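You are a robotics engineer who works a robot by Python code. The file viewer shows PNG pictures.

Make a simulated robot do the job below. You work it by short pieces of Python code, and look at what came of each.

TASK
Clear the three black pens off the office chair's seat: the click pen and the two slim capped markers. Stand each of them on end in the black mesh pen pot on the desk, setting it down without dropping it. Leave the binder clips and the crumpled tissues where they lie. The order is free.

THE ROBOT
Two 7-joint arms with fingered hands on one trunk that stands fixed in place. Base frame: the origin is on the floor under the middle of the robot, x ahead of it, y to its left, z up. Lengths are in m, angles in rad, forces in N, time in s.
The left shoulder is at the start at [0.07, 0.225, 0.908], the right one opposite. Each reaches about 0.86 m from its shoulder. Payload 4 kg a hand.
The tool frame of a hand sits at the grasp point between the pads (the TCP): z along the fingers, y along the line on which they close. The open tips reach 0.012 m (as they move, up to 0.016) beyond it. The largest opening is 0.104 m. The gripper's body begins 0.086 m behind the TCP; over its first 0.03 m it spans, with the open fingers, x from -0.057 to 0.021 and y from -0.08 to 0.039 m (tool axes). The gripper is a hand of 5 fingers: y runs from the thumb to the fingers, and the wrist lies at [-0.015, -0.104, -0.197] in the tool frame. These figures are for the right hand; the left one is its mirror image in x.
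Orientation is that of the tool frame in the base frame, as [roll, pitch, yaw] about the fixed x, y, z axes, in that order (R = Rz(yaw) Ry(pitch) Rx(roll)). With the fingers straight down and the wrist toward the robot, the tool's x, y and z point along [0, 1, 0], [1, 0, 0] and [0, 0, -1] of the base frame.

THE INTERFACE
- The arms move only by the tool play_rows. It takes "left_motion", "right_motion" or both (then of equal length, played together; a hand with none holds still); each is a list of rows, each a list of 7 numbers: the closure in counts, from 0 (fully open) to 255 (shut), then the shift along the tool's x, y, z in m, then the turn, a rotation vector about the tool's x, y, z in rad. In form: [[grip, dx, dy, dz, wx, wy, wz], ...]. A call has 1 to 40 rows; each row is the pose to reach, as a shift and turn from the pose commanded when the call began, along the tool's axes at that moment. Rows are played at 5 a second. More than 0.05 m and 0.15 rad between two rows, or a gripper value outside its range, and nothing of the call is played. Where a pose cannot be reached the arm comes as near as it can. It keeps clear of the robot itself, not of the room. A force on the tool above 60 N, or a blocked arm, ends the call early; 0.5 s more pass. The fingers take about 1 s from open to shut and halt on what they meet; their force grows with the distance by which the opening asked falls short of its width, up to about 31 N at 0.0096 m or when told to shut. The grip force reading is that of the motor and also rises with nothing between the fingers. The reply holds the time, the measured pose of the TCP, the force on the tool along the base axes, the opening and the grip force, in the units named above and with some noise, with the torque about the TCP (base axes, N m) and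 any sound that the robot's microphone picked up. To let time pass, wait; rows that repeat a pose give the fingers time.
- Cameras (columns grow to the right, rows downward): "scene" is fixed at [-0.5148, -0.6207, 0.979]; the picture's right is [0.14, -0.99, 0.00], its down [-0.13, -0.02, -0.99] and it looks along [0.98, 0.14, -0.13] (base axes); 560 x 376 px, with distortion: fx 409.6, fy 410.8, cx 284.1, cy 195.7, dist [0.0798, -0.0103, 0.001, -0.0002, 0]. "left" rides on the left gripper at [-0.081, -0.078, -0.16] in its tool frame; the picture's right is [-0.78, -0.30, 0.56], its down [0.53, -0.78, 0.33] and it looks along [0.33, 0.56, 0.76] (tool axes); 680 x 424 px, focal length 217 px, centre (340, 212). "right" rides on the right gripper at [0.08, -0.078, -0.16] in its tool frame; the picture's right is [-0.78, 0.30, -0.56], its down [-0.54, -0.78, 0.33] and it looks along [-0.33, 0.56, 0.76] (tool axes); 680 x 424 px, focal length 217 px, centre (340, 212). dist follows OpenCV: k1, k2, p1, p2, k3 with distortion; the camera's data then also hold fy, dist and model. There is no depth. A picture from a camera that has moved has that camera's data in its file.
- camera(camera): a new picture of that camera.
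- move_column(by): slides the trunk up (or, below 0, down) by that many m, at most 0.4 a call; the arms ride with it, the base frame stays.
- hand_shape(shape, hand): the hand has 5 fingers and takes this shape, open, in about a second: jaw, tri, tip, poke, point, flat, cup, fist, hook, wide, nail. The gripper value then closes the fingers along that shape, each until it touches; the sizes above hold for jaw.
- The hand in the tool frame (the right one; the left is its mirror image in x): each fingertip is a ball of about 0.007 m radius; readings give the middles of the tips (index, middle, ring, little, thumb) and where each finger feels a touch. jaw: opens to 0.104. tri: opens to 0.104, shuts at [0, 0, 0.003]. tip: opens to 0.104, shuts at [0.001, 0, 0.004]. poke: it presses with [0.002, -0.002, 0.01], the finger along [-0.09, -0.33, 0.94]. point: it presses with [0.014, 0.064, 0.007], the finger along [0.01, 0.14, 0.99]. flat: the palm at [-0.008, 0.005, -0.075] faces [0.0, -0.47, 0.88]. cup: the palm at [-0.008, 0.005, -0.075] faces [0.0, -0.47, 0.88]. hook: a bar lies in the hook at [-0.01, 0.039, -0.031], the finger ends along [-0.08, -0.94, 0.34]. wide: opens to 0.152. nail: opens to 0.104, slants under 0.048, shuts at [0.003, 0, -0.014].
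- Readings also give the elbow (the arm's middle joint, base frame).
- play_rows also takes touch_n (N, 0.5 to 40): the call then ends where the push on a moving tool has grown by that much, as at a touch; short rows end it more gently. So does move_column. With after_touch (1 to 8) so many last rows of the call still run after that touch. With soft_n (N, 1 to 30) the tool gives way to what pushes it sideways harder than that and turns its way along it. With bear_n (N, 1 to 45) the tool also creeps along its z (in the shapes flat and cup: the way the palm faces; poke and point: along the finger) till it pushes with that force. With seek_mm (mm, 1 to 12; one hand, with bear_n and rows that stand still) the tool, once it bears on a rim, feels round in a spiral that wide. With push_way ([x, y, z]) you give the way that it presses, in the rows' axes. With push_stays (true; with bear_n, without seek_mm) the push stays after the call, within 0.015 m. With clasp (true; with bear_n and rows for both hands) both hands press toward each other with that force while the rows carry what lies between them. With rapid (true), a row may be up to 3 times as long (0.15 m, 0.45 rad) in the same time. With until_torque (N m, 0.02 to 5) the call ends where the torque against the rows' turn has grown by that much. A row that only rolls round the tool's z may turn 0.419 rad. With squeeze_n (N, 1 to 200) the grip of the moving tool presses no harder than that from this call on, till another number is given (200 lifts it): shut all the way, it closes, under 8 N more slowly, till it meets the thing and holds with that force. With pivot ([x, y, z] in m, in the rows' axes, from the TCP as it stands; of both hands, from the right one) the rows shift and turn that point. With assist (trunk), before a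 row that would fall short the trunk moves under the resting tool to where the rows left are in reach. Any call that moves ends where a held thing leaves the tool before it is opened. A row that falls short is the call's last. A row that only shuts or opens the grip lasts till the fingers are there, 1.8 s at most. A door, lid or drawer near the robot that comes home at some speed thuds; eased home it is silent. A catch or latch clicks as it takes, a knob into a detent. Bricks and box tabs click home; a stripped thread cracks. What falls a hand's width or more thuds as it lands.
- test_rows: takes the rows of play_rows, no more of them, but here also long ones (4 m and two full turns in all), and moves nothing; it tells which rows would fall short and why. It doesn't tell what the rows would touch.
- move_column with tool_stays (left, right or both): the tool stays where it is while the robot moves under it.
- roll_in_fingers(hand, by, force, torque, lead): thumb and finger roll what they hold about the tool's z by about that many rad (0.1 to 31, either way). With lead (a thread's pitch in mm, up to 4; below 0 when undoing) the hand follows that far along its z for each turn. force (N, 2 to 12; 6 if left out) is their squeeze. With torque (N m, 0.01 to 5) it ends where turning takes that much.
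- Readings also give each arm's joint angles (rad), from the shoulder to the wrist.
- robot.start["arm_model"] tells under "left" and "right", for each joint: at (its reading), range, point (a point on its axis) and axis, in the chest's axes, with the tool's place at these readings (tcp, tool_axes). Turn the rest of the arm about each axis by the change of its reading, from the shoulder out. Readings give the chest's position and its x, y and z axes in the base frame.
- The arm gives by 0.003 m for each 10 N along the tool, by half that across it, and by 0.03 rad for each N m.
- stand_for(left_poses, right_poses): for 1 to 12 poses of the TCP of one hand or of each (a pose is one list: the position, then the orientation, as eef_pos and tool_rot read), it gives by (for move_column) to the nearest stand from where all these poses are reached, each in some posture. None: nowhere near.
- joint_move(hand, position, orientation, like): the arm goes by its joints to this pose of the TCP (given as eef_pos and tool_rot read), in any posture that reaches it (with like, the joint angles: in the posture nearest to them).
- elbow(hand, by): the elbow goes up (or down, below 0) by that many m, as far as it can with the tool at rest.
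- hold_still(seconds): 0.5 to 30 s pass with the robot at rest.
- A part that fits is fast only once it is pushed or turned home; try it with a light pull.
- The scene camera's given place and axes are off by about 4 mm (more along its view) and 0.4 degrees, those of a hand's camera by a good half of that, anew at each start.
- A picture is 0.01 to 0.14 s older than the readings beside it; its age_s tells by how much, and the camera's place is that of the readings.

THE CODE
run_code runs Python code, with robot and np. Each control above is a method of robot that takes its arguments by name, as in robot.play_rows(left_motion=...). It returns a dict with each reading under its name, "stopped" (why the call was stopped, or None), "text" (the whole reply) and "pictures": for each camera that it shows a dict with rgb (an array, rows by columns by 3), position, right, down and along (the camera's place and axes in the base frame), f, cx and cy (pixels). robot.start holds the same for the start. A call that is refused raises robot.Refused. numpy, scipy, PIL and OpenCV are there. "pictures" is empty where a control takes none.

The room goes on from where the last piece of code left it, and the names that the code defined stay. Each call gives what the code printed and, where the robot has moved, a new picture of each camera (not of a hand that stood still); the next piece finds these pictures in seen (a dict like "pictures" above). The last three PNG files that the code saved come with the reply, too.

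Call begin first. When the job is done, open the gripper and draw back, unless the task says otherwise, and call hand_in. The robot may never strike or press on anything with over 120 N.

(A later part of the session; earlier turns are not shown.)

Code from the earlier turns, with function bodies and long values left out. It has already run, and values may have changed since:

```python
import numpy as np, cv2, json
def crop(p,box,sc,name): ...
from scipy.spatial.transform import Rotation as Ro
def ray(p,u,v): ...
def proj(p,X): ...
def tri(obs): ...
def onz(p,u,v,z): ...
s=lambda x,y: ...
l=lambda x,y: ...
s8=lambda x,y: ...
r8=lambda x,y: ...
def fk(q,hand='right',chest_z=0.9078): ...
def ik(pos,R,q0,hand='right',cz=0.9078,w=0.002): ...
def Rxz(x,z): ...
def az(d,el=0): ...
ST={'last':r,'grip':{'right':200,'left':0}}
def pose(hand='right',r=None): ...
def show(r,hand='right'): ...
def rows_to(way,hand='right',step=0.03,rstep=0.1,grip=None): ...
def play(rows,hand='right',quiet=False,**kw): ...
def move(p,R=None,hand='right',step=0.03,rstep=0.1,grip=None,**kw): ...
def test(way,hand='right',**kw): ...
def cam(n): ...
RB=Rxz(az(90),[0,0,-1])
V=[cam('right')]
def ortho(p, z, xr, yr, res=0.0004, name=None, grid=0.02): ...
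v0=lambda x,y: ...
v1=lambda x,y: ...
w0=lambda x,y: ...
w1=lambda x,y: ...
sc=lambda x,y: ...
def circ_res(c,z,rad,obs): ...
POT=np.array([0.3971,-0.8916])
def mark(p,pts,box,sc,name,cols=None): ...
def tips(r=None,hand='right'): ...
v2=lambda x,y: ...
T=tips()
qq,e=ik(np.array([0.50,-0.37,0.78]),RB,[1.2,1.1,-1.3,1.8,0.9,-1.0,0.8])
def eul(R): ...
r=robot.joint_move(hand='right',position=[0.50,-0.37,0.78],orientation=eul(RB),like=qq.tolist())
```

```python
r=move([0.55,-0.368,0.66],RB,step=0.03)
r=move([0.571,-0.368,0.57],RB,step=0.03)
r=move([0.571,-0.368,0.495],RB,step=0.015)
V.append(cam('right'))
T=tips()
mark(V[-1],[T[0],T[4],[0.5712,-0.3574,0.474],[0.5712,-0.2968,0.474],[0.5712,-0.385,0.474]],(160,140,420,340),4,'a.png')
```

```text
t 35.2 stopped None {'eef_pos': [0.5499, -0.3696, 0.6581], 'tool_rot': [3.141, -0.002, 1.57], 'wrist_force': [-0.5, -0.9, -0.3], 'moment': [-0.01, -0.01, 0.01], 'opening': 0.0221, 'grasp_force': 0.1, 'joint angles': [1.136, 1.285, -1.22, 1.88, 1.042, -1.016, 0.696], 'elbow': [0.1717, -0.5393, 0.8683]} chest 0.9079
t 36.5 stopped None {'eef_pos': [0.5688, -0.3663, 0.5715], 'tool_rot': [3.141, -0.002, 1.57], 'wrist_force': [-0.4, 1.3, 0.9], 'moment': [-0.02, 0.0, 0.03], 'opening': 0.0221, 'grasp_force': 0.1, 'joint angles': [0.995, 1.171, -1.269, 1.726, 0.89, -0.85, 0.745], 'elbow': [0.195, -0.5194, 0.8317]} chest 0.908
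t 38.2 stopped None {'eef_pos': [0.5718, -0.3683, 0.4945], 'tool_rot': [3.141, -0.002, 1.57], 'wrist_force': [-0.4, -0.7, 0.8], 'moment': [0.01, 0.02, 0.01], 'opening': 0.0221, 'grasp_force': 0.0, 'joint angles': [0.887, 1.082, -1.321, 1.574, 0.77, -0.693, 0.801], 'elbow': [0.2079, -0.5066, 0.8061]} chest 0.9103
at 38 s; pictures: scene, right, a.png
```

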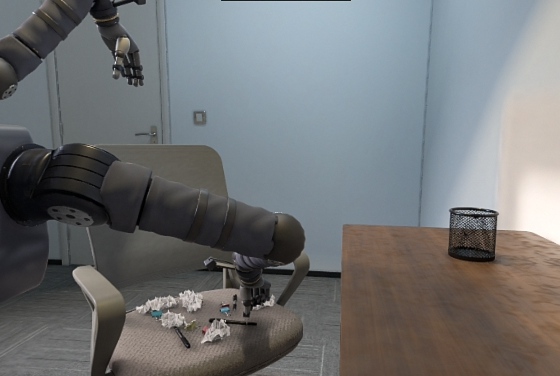

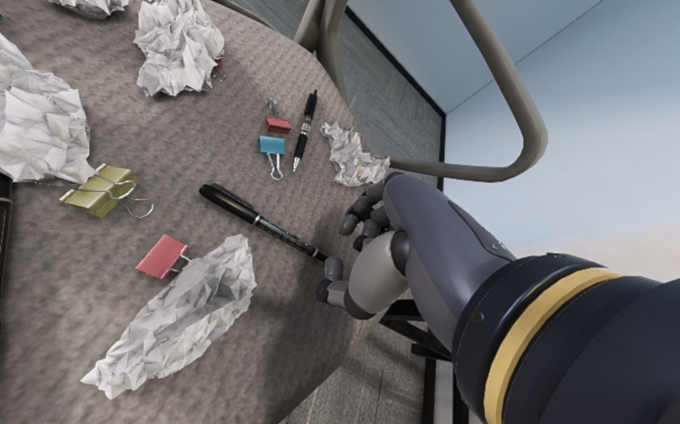

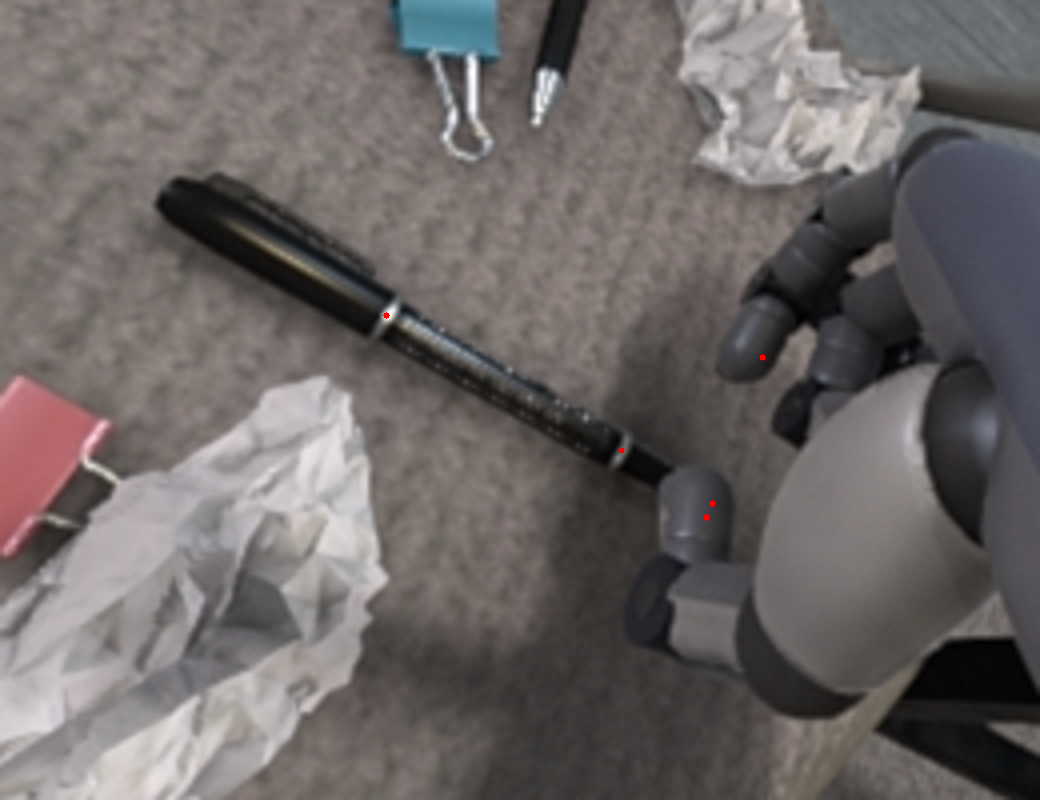

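```python
r=move([0.5713,-0.367,0.472],RB,step=0.008,touch_n=2.5)
r=move([0.5713,-0.367,0.452],RB,step=0.002,touch_n=2.5)
V.append(cam('right'))
T=tips();print(T[0],T[4])
mark(V[-1],[T[0],T[4],[0.5712,-0.3574,0.474],[0.5712,-0.2968,0.474],[0.5712,-0.385,0.474]],(160,140,420,340),4,'a.png')
crop(cam('scene'),(190,260,310,350),8,'b.png')
```

```text
t 39.5 stopped None {'eef_pos': [0.5713, -0.3669, 0.4712], 'tool_rot': [3.141, -0.002, 1.57], 'wrist_force': [-0.4, 0.2, 0.0], 'moment': [0.0, 0.01, -0.01], 'opening': 0.0221, 'grasp_force': 0.0, 'joint angles': [0.848, 1.049, -1.321, 1.525, 0.73, -0.651, 0.819], 'elbow': [0.2082, -0.5041, 0.7938]} chest 0.9103
t 41.9 stopped stopped in row 10 (right hand): the force on the tool changed by as much as was asked; the commanded pose now lies on the row's line, as far along as the tool got {'eef_pos': [0.5717, -0.3676, 0.458], 'tool_rot': [-3.14, 0.002, 1.572], 'wrist_force': [0.6, -0.9, 1.3], 'moment': [0.0, -0.01, 0.03], 'opening': 0.022, 'grasp_force': 0.0, 'joint angles': [0.829, 1.028, -1.321, 1.491, 0.714, -0.628, 0.82], 'elbow': [0.2108, -0.4983, 0.7865]} chest 0.9103
   > right_touch: [[0.0052, 0.0144, -0.0073], -, -, -, -]
   > stopped in row 10 (right hand): the force on the tool changed by as much as was asked; the commanded pose now lies on the row's line, as far along as the tool got
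[ 0.5898 -0.3651  0.4725] [ 0.5516 -0.3652  0.4727]
at 42 s; pictures: scene, right, a.png, b.png
```

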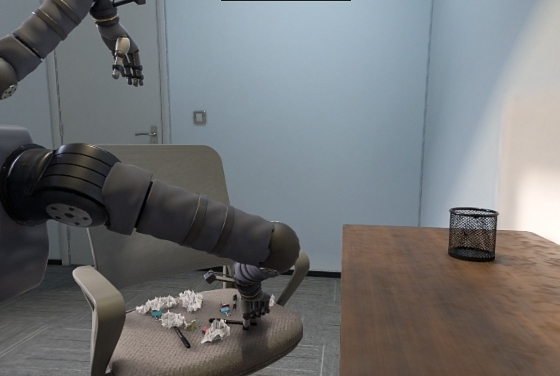

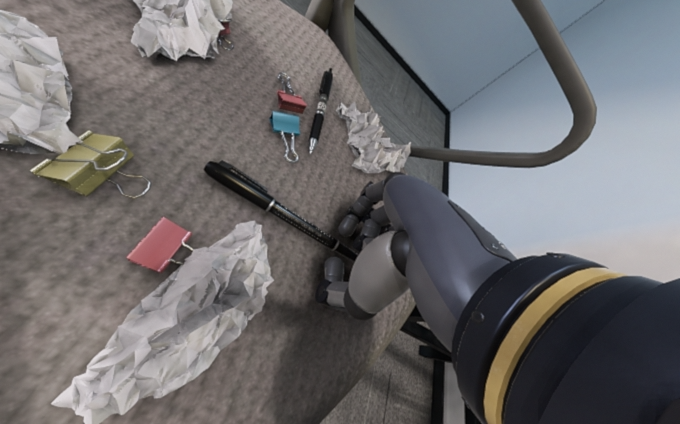

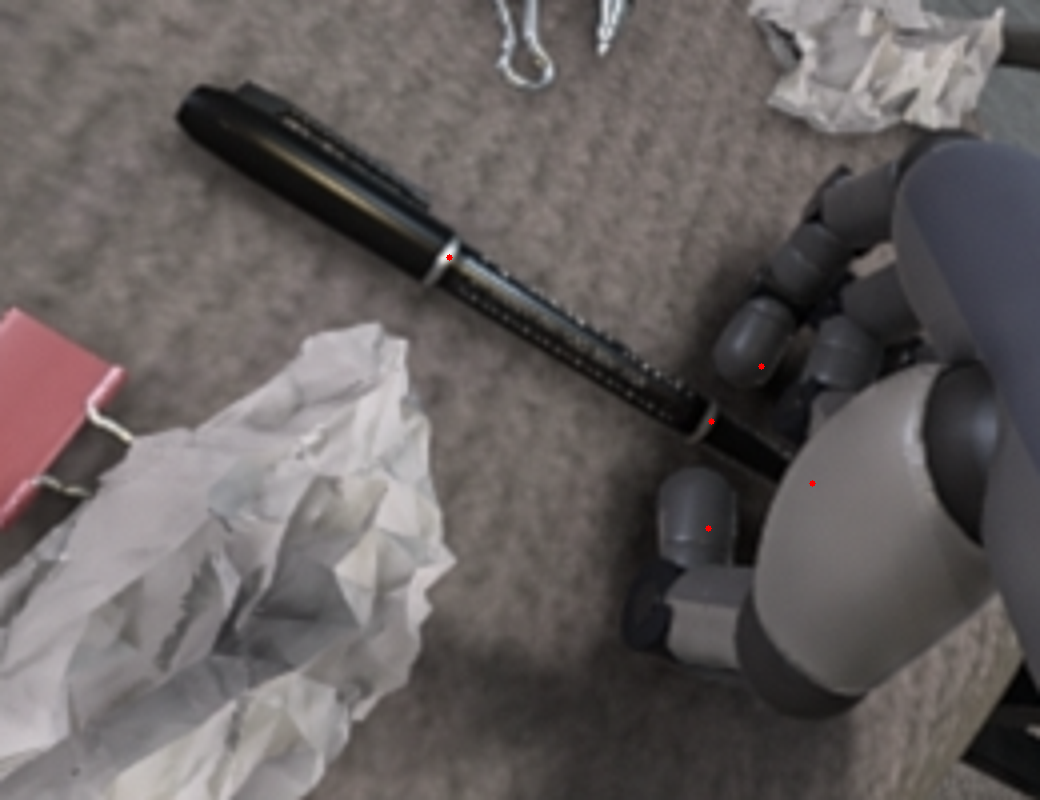

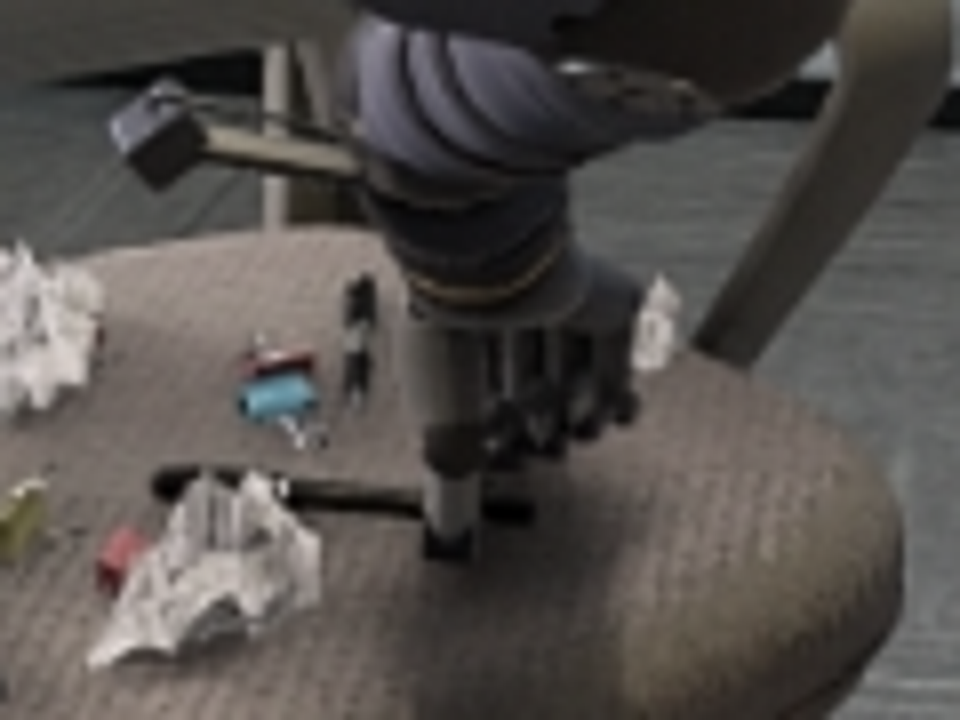

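```python
r=play([[200,0,0,0,0,0,0]]*3,bear_n=3)
r=play([[255,0,0,0,0,0,0]]*4,bear_n=3,squeeze_n=5)
print(r['right_fingertips'])
G=cam('right'); crop(G,(160,140,420,340),4,'a.png')
```

```text
t 43.0 stopped None {'eef_pos': [0.5716, -0.3675, 0.4575], 'tool_rot': [-3.14, 0.001, 1.572], 'wrist_force': [0.4, 0.7, 1.8], 'mean force': [-0.06, 0.14, 2.12], 'moment': [0.03, -0.04, 0.03], 'opening': 0.0233, 'grasp_force': 0.0, 'joint angles': [0.827, 1.028, -1.321, 1.491, 0.712, -0.627, 0.82], 'elbow': [0.2107, -0.499, 0.7874]} chest 0.9103
   > right_touch: [[0.006, 0.0141, -0.0073], -, -, -, -]
t 45.1 stopped None {'eef_pos': [0.5715, -0.3671, 0.4566], 'tool_rot': [-3.14, 0.001, 1.572], 'wrist_force': [0.7, 0.5, 2.4], 'mean force': [0.76, -0.18, 2.46], 'moment': [0.04, 0.02, -0.03], 'opening': 0.0055, 'grasp_force': 4.7, 'joint angles': [0.827, 1.026, -1.321, 1.489, 0.712, -0.627, 0.82], 'elbow': [0.2118, -0.4971, 0.7889]} chest 0.9103
   > right_touch: [[0.005, 0.006, -0.0108], -, -, -, [0.0034, -0.0061, -0.0138]]
[[0.0039, 0.0065, -0.0144], [-0.0081, -0.0042, -0.0548], [-0.0246, -0.0077, -0.0625], [-0.0357, -0.0074, -0.068], [0.0032, -0.012, -0.0156]]
at 45 s; pictures: scene, right, a.png
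```

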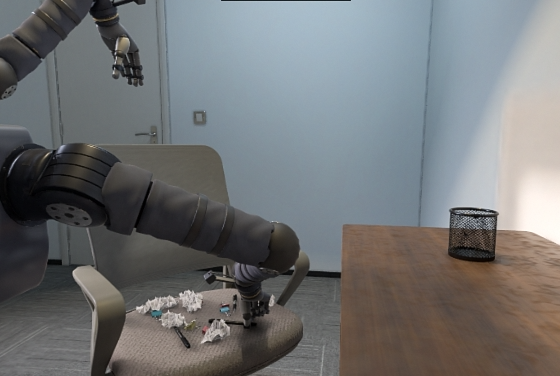

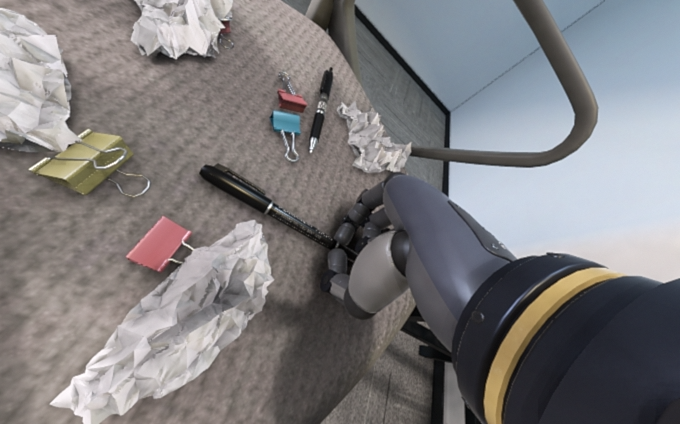

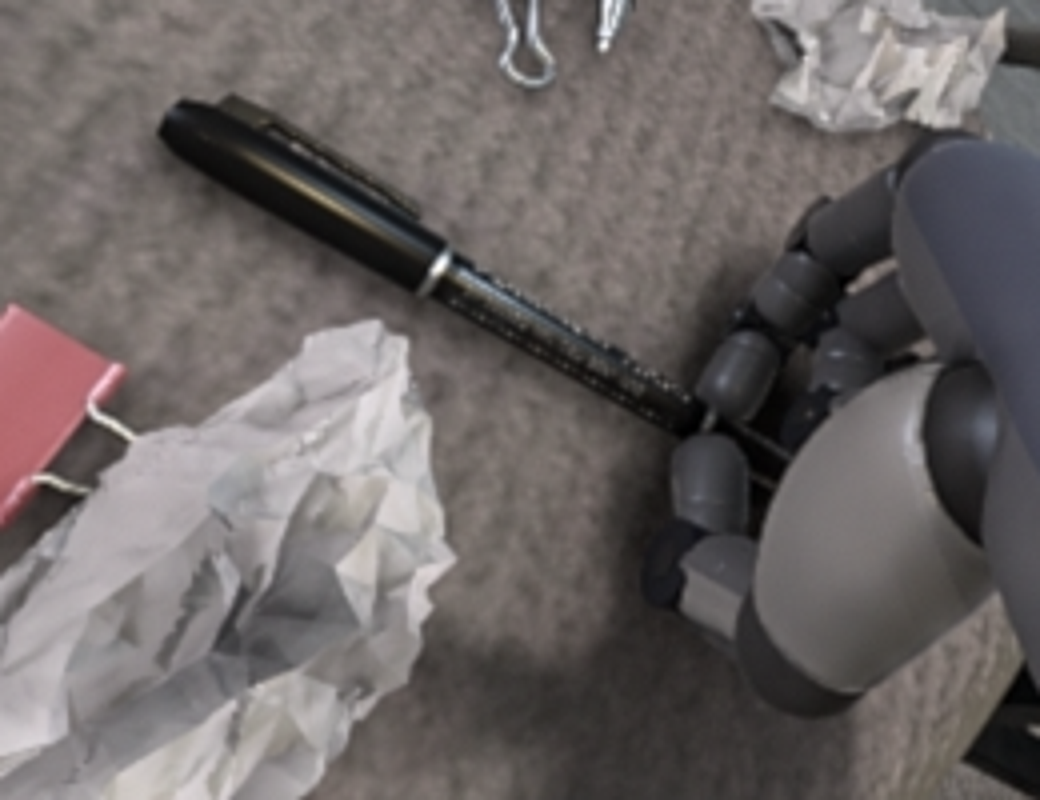

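```python
r=play([[255,0,0,-0.008*i,0,0,0] for i in (1,2,3)]+[[255,0,0,-0.024,0,0,0]]*2)
print(r['right_fingertips'])
G=cam('right'); crop(G,(160,140,420,340),4,'a.png')
crop(cam('scene'),(190,260,310,350),8,'b.png')
```

```text
t 46.2 stopped None {'eef_pos': [0.5715, -0.3671, 0.4803], 'tool_rot': [-3.14, 0.002, 1.572], 'wrist_force': [-0.9, -1.1, 0.2], 'mean force': [-0.02, -0.08, 0.49], 'moment': [0.01, -0.04, 0.01], 'opening': 0.0049, 'grasp_force': 5.4, 'joint angles': [0.853, 1.059, -1.309, 1.545, 0.744, -0.672, 0.805], 'elbow': [0.2046, -0.5032, 0.7999]} chest 0.9103
   > right_touch: [[0.0038, 0.0024, -0.0134], -, -, -, [0.0037, -0.0061, -0.0124]]
[[0.0042, 0.0082, -0.0144], [-0.0077, -0.0027, -0.0578], [-0.0256, -0.0057, -0.0637], [-0.037, -0.0058, -0.0686], [0.0032, -0.012, -0.0156]]
at 46 s; pictures: scene, right, a.png, b.png
```

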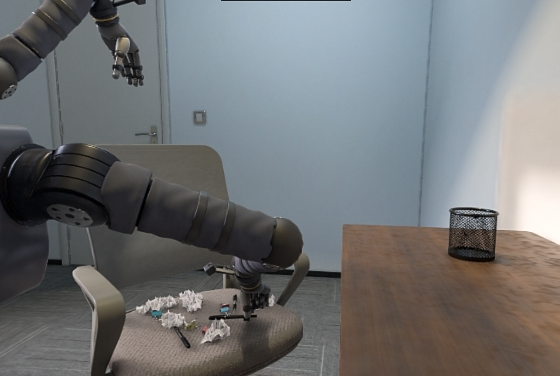

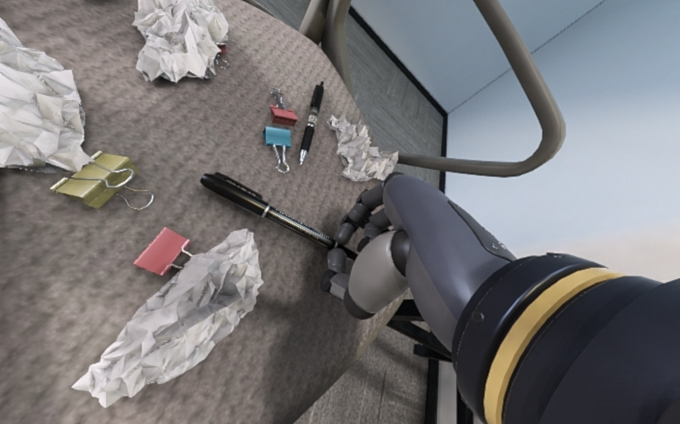

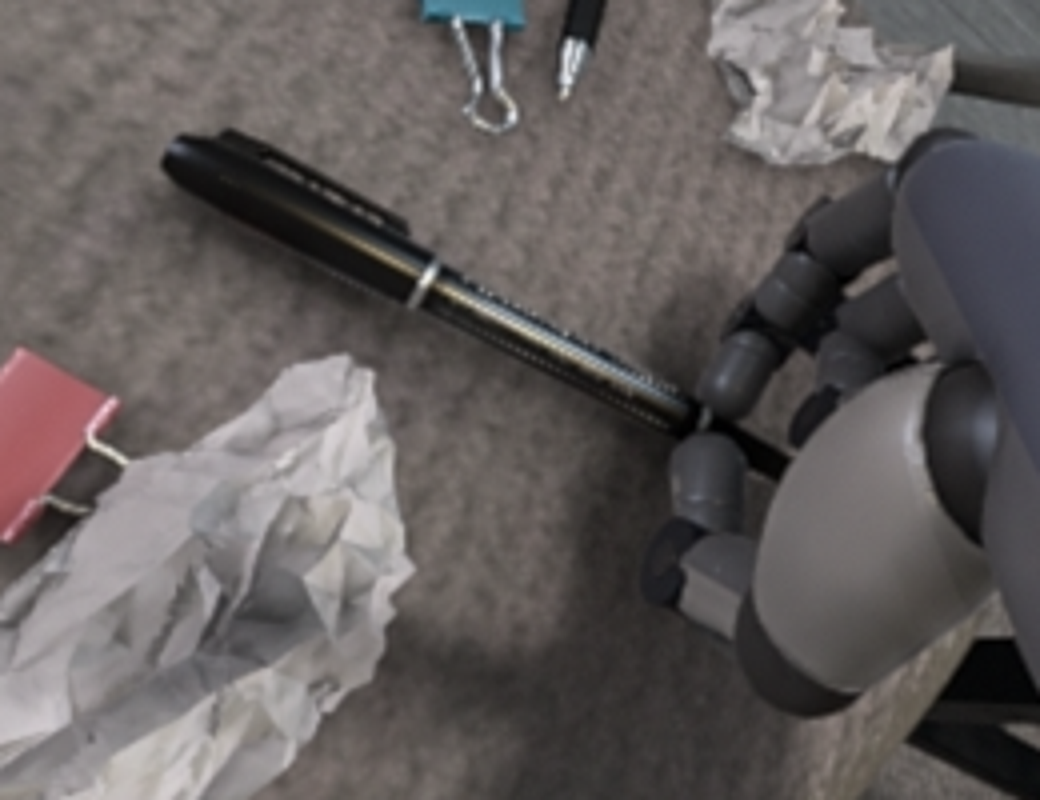

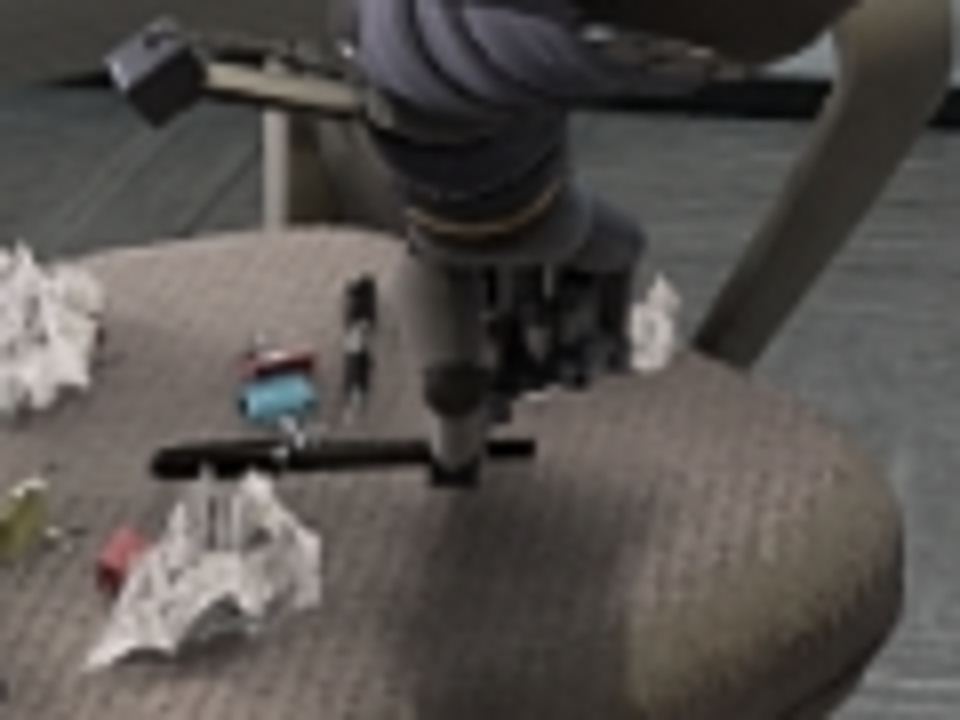

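```python
r=robot.hold_still(seconds=2); ST['last']=r; show(r)
G=cam('right'); crop(G,(160,140,420,340),4,'a.png')
crop(cam('scene'),(190,260,310,350),8,'b.png')
```

```text
t 48.2 stopped None {'eef_pos': [0.5714, -0.3669, 0.48], 'tool_rot': [-3.14, 0.002, 1.572], 'wrist_force': [0.8, 0.2, 0.3], 'mean force': [-0.25, -0.27, 0.01], 'moment': [0.03, 0.0, 0.01], 'opening': 0.0051, 'grasp_force': 5.4, 'joint angles': [0.853, 1.059, -1.309, 1.545, 0.744, -0.67, 0.805], 'elbow': [0.2102, -0.5043, 0.7966]} chest 0.9103
   > right_touch: [[0.0036, 0.0028, -0.0124], -, -, -, [0.0027, -0.0054, -0.0133]]
at 48 s; pictures: scene, a.png, b.png
```

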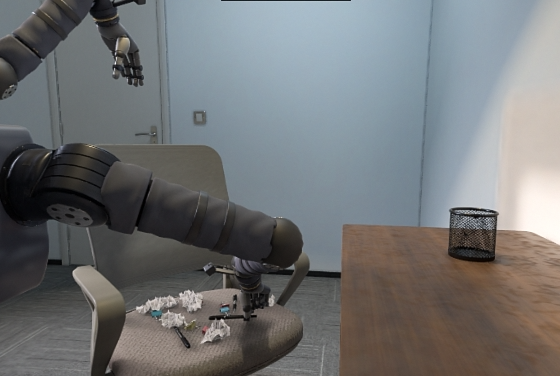

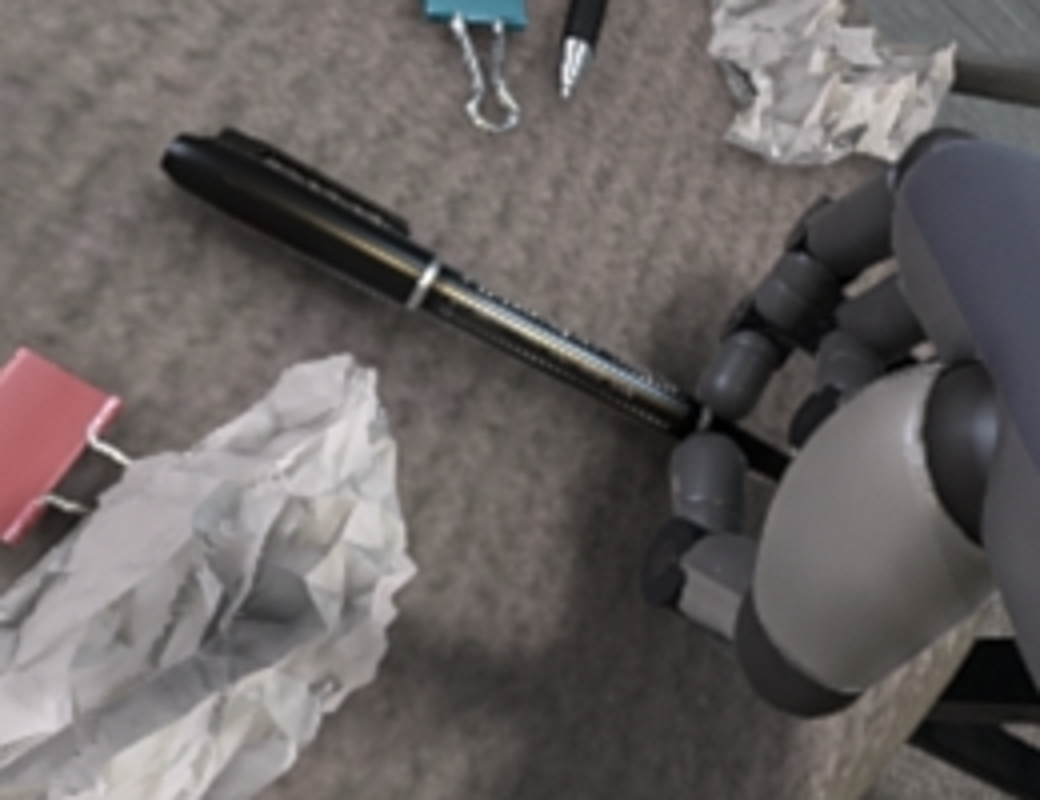

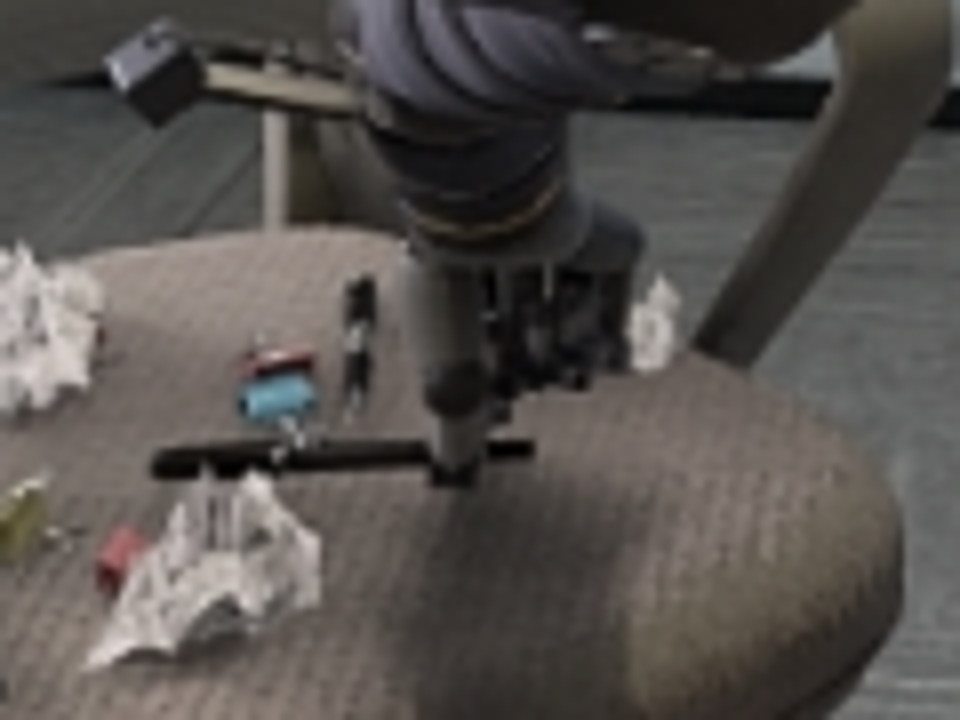

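```python
r=move([0.5714,-0.367,0.60],RB,step=0.008)
G=cam('right'); crop(G,(160,140,420,340),4,'a.png')
crop(cam('scene'),(190,230,310,350),8,'b.png')
```

```text
t 51.9 stopped None {'eef_pos': [0.573, -0.3657, 0.5996], 'tool_rot': [-3.14, 0.002, 1.572], 'wrist_force': [0.4, -0.3, 0.3], 'moment': [0.03, 0.0, 0.01], 'opening': 0.0051, 'grasp_force': 4.6, 'joint angles': [1.011, 1.182, -1.213, 1.749, 0.935, -0.915, 0.703], 'elbow': [0.1943, -0.5235, 0.8395]} chest 0.9103
   > right_touch: [[0.0037, 0.0022, -0.0128], -, -, -, [0.0037, -0.0057, -0.0133]]
at 52 s; pictures: scene, right, a.png, b.png
```

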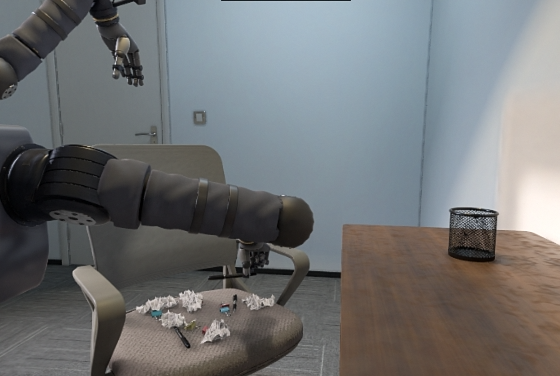

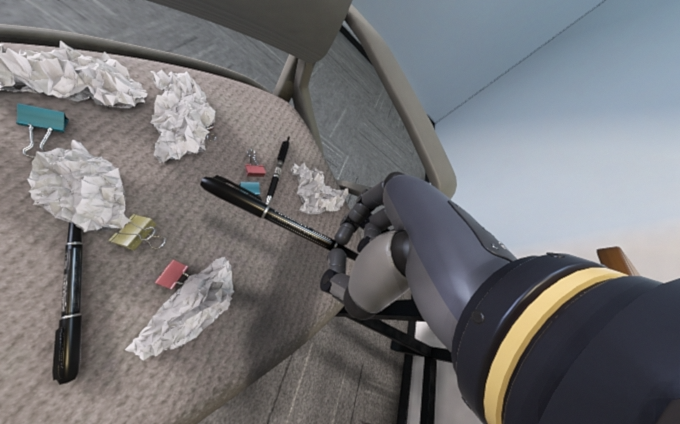

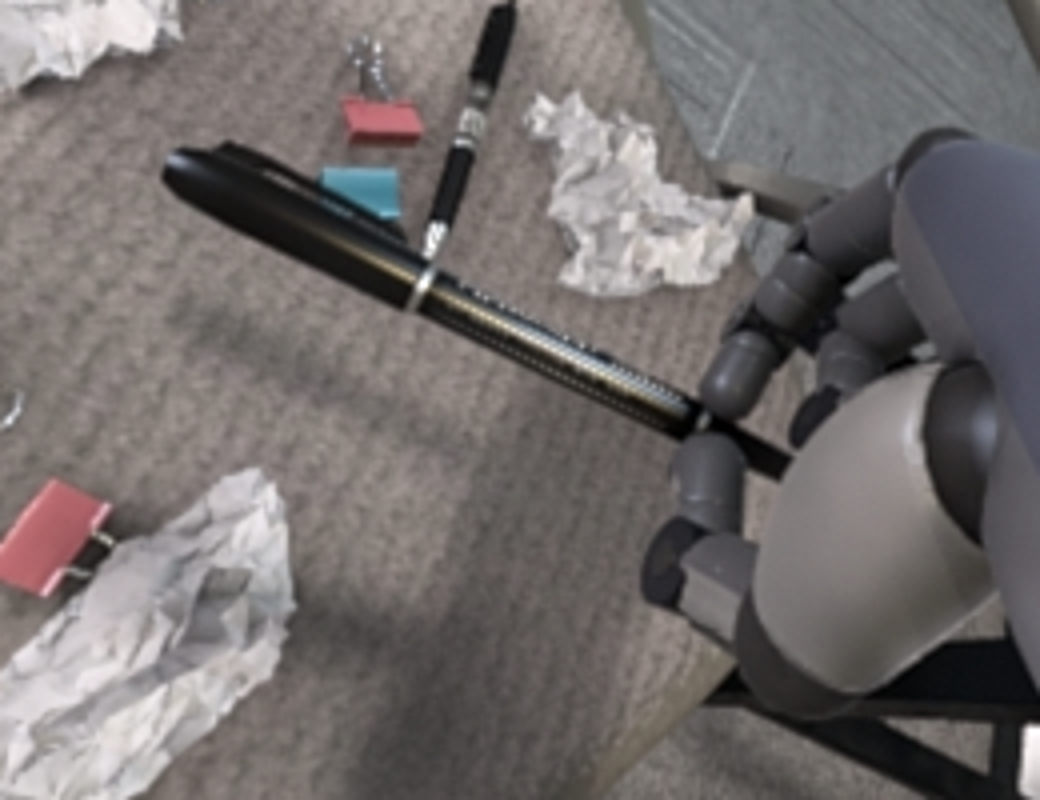

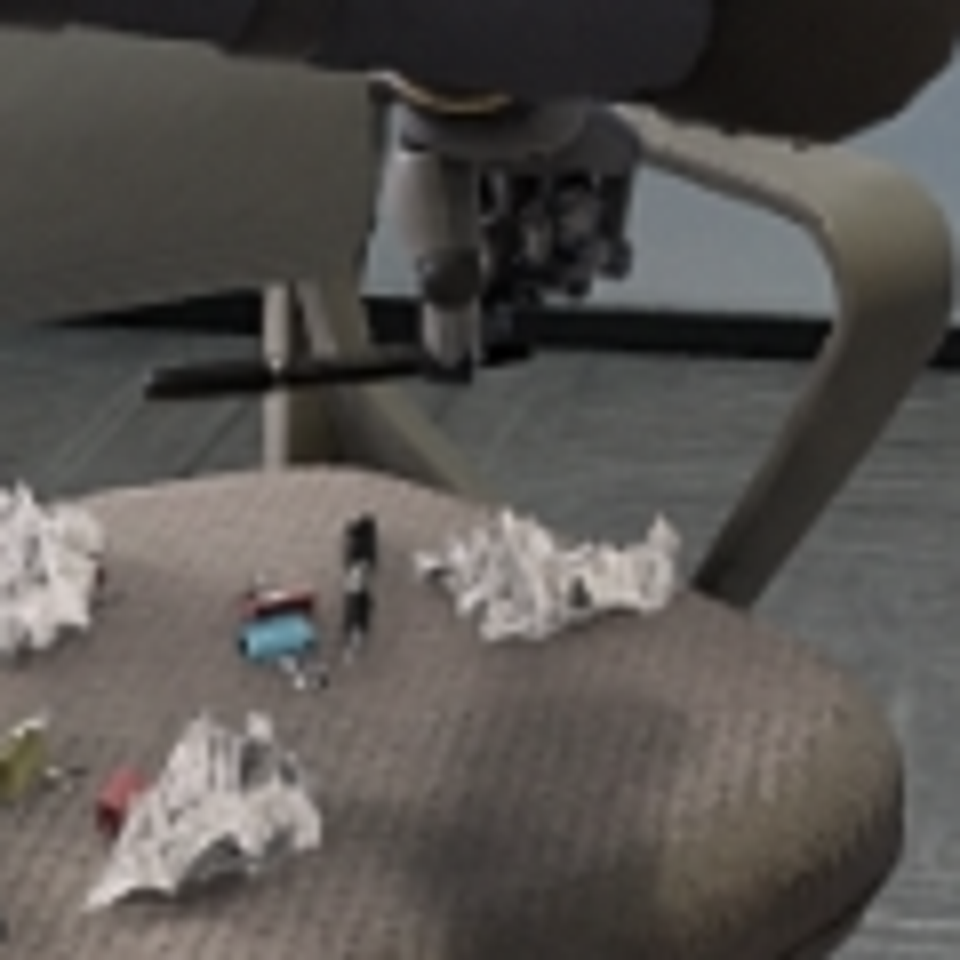

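```python
way=[([0.54,-0.39,0.75],RB),([0.50,-0.45,0.92],Rxz([0,1,0],az(-90,-75)))]
test(way,step=0.015,rstep=0.05)
r=play(rows_to(way,step=0.015,rstep=0.05))
```

```text
every row is in reach
right fingertips at the last pose, as now bent (base frame): [[0.507, -0.443, 0.933], [0.496, -0.444, 0.978], [0.493, -0.458, 0.989], [0.493, -0.469, 0.997], [0.487, -0.444, 0.934]]
t 57.2 stopped None {'eef_pos': [0.4978, -0.451, 0.9199], 'tool_rot': [-3.137, 0.261, 1.572], 'wrist_force': [-0.5, 0.0, -0.3], 'moment': [0.02, 0.0, -0.01], 'opening': 0.0038, 'grasp_force': 5.3, 'joint angles': [1.599, 1.276, -0.929, 1.803, 1.222, -1.733, 0.281], 'elbow': [0.1817, -0.5348, 0.9264]} chest 0.9106
   > right_touch: [[0.0034, 0.0021, -0.0125], -, -, -, [0.0041, -0.0067, -0.0133]]
at 57 s; pictures: scene, right
```

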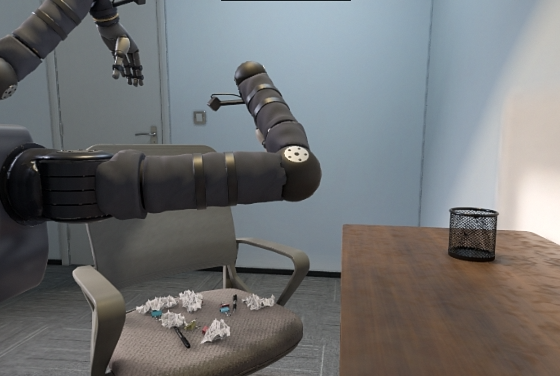

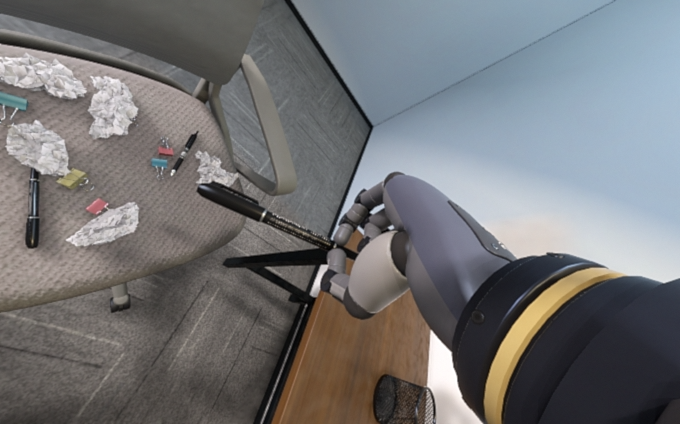

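```python
way=[([0.45,-0.65,1.0],Rxz([0,1,0],az(-90,-45))),([0.40,-0.85,0.99],Rxz([0,0,-1],az(-90,-12)))]
test(way,step=0.015,rstep=0.05)
r=play(rows_to(way,step=0.015,rstep=0.05))
G=cam('right'); crop(G,(160,140,420,340),4,'a.png')
SC=cam('scene');crop(SC,(370,80,530,280),6,'b.png')
```

```text
every row is in reach
right fingertips at the last pose, as now bent (base frame): [[0.409, -0.835, 0.99], [0.399, -0.796, 1.01], [0.396, -0.792, 1.028], [0.395, -0.79, 1.041], [0.39, -0.835, 0.991]]
t 63.4 stopped None {'eef_pos': [0.403, -0.8503, 0.9909], 'tool_rot': [3.123, 1.368, 1.558], 'wrist_force': [1.0, 0.5, 0.1], 'moment': [-0.03, 0.01, -0.02], 'opening': 0.0027, 'grasp_force': 5.0, 'joint angles': [1.548, 1.735, -1.117, 1.431, 0.658, -0.826, -0.679], 'elbow': [0.0333, -0.5546, 0.9181]} chest 0.9066
   > right_touch: [[0.0017, 0.0019, -0.0102], -, -, -, [0.0025, -0.0058, -0.0132]]
at 63 s; pictures: scene, right, a.png, b.png
```

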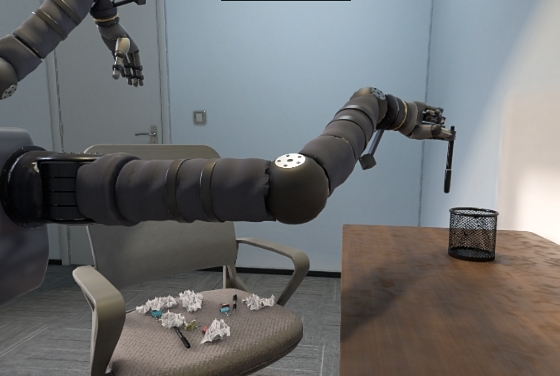

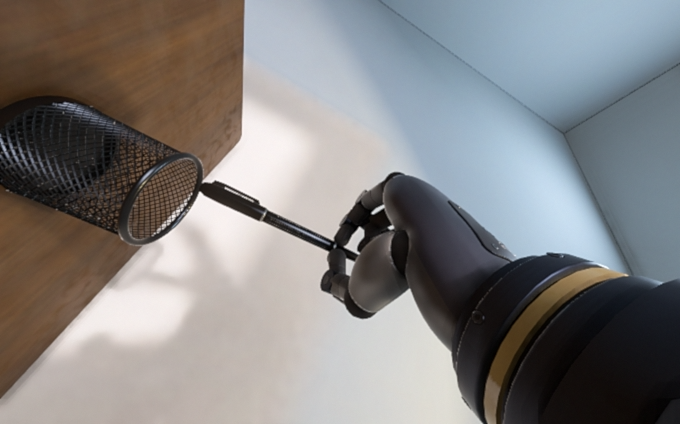

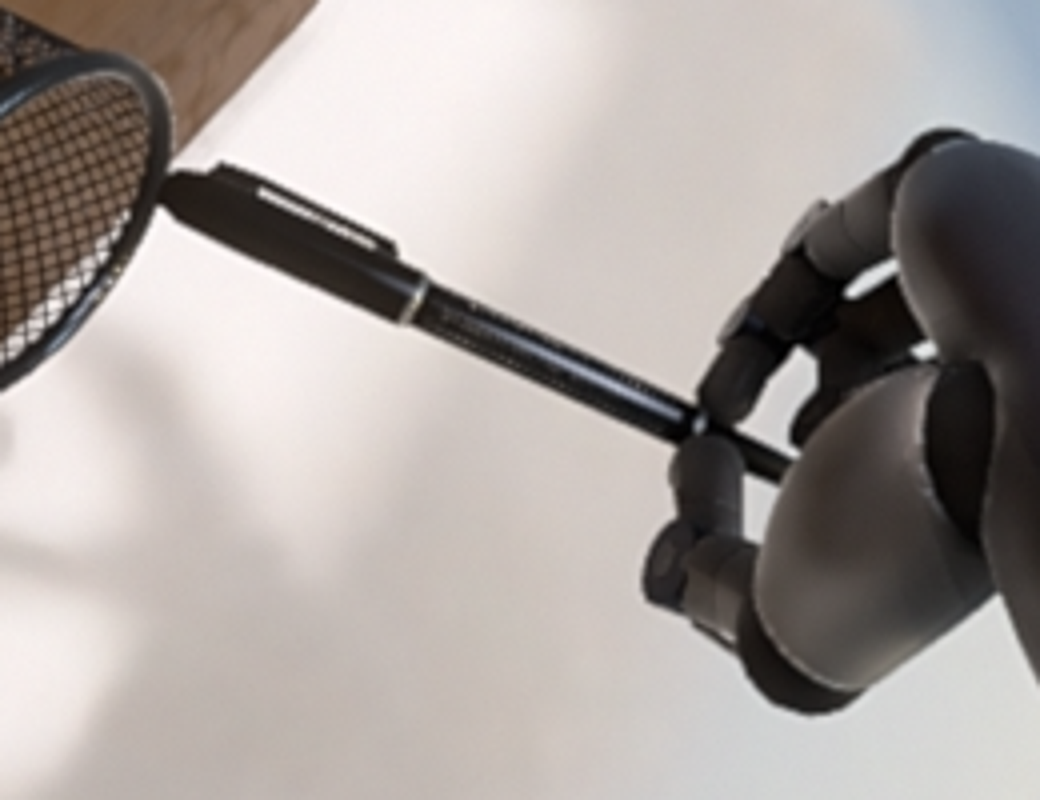

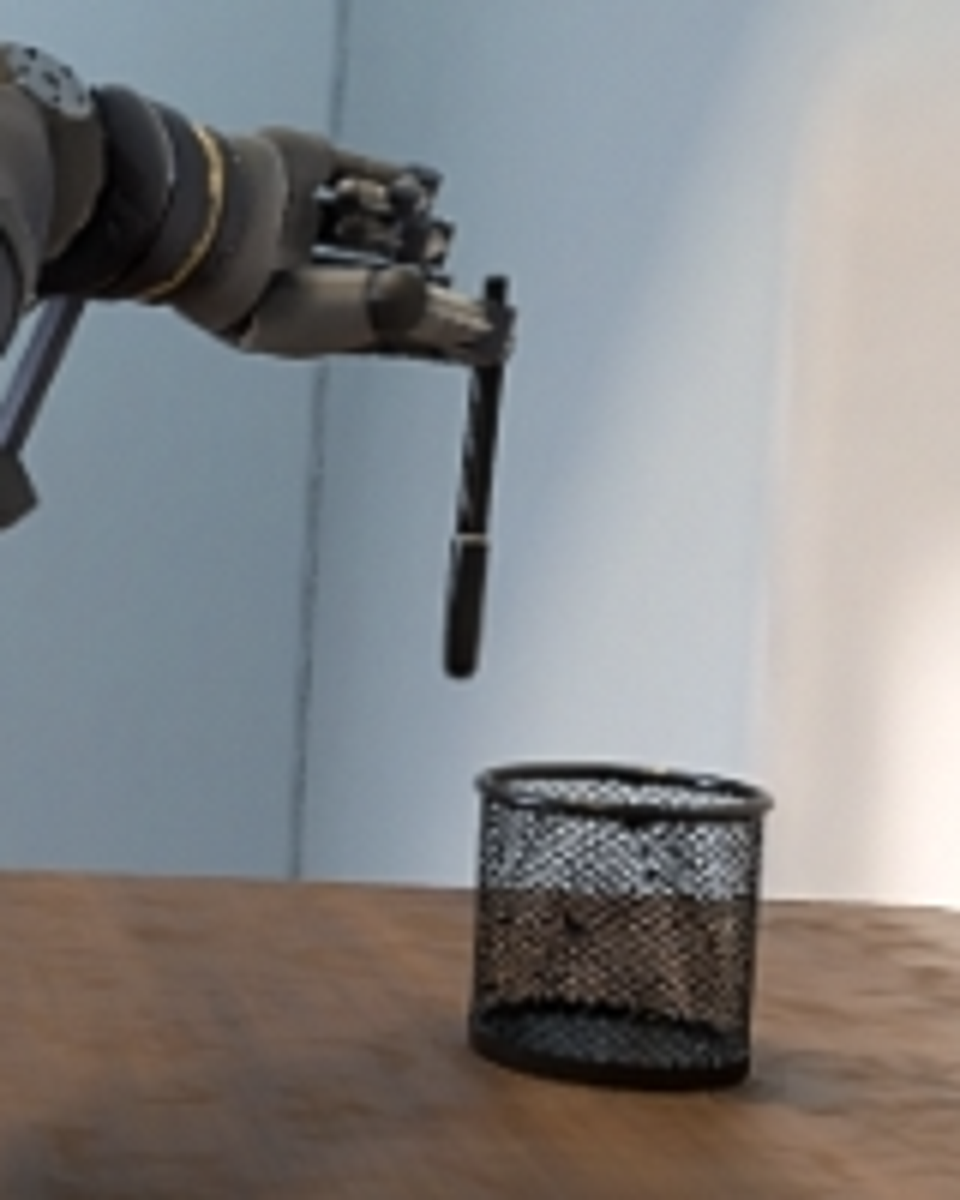

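```python
g=lambda x,y:(G,160+x/4-.5,140+y/4-.5)
sc=lambda x,y:(SC,370+x/6-.5,80+y/6-.5)
p,R=pose()
out={}
for n,o in dict(foot=[g(162,186),sc(459,679)],ring=[g(414,300),sc(471,540)],pinch=[g(703,426),sc(489,355)]).items():
    X,e=tri(o); out[n]=X; print(n,X,e,'tool',R.T@(X-p))
d=out['pinch']-out['foot'];print(d/np.linalg.norm(d),np.linalg.norm(d),R.T@d/np.linalg.norm(d))
print(tips()[0],tips()[4],ST['last']['right_fingertips'])
```

```text
foot [ 0.3934 -0.8341  0.8733] [[-0.7, -0.4], [0.1, -0.2]] tool [ 0.1185 -0.01    0.0077]
ring [ 0.3955 -0.8359  0.921 ] [[0.5, 0.3], [-0.0, 0.2]] tool [ 0.0713 -0.0076 -0.0001]
pinch [ 0.4005 -0.8398  0.9842] [[1.2, 0.3], [0.1, 0.5]] tool [ 0.0086 -0.0025 -0.009 ]
[ 0.0637 -0.0514  0.9966] 0.11134461298863033 [-0.9864  0.0671 -0.15  ]
[ 0.4093 -0.8356  0.9907] [ 0.3909 -0.8344  0.9909] [[0.0032, 0.0064, -0.0143], [-0.0077, -0.0027, -0.0578], [-0.0253, -0.0051, -0.0645], [-0.037, -0.0058, -0.0686], [0.0032, -0.012, -0.0156]]
at 63 s; pictures: none, as the robot has not moved
```

```python
def rot_between(a,b):
    a=a/np.linalg.norm(a);b=b/np.linalg.norm(b);v=np.cross(a,b);s=np.linalg.norm(v)
    return Ro.from_rotvec(v/max(s,1e-9)*np.arctan2(s,a@b)).as_matrix()
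def pen_pose(foot,lean_az,lean,hand_az):
    Rv=Rxz([0,0,-1],az(hand_az)); Rv=rot_between(Rv@PEN['d'],np.array([0,0,-1.]))@Rv
    R=rot_between(np.array([0,0,1.]),az(lean_az,90-lean))@Rv
    return np.array(foot)-R@PEN['foot'],R
PEN=dict(foot=np.array([0.1185,-0.010,0.0077]),d=np.array([0.9864,-0.0671,0.15]))
F=POT+0.004*az(-85)[:2]
way=[pen_pose([*F,0.865],-85,0,-90),pen_pose([*F,0.765],-85,0,-90)]
test(way+[pen_pose([*F,0.743],-85,0,-90),pen_pose([*F,0.743],-85,18,-90)],step=0.012,rstep=0.05)
r=play(rows_to(way,step=0.012,rstep=0.05))
def potview():
    global G,SC
    G=cam('right'); SC=cam('scene'); crop(SC,(390,150,530,280),7,'b.png'); crop(G,(100,80,460,400),3,'a.png')
potview()
```

```text
every row is in reach
right fingertips at the last pose, as now bent (base frame): [[0.407, -0.927, 0.855], [0.398, -0.893, 0.885], [0.395, -0.895, 0.903], [0.394, -0.896, 0.916], [0.389, -0.926, 0.856]]
t 66.8 stopped None {'eef_pos': [0.399, -0.9051, 0.8837], 'tool_rot': [2.757, 1.4, 1.185], 'wrist_force': [-0.2, 0.4, -0.5], 'moment': [-0.01, -0.03, 0.0], 'opening': 0.0027, 'grasp_force': 4.7, 'joint angles': [1.478, 1.768, -1.459, 1.292, 0.262, -0.457, -0.089], 'elbow': [0.0263, -0.5512, 0.9143]} chest 0.9069
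   > right_touch: [[0.0022, 0.0007, -0.0099], -, -, -, [0.0028, -0.0057, -0.013]]
at 67 s; pictures: scene, right, b.png, a.png
```

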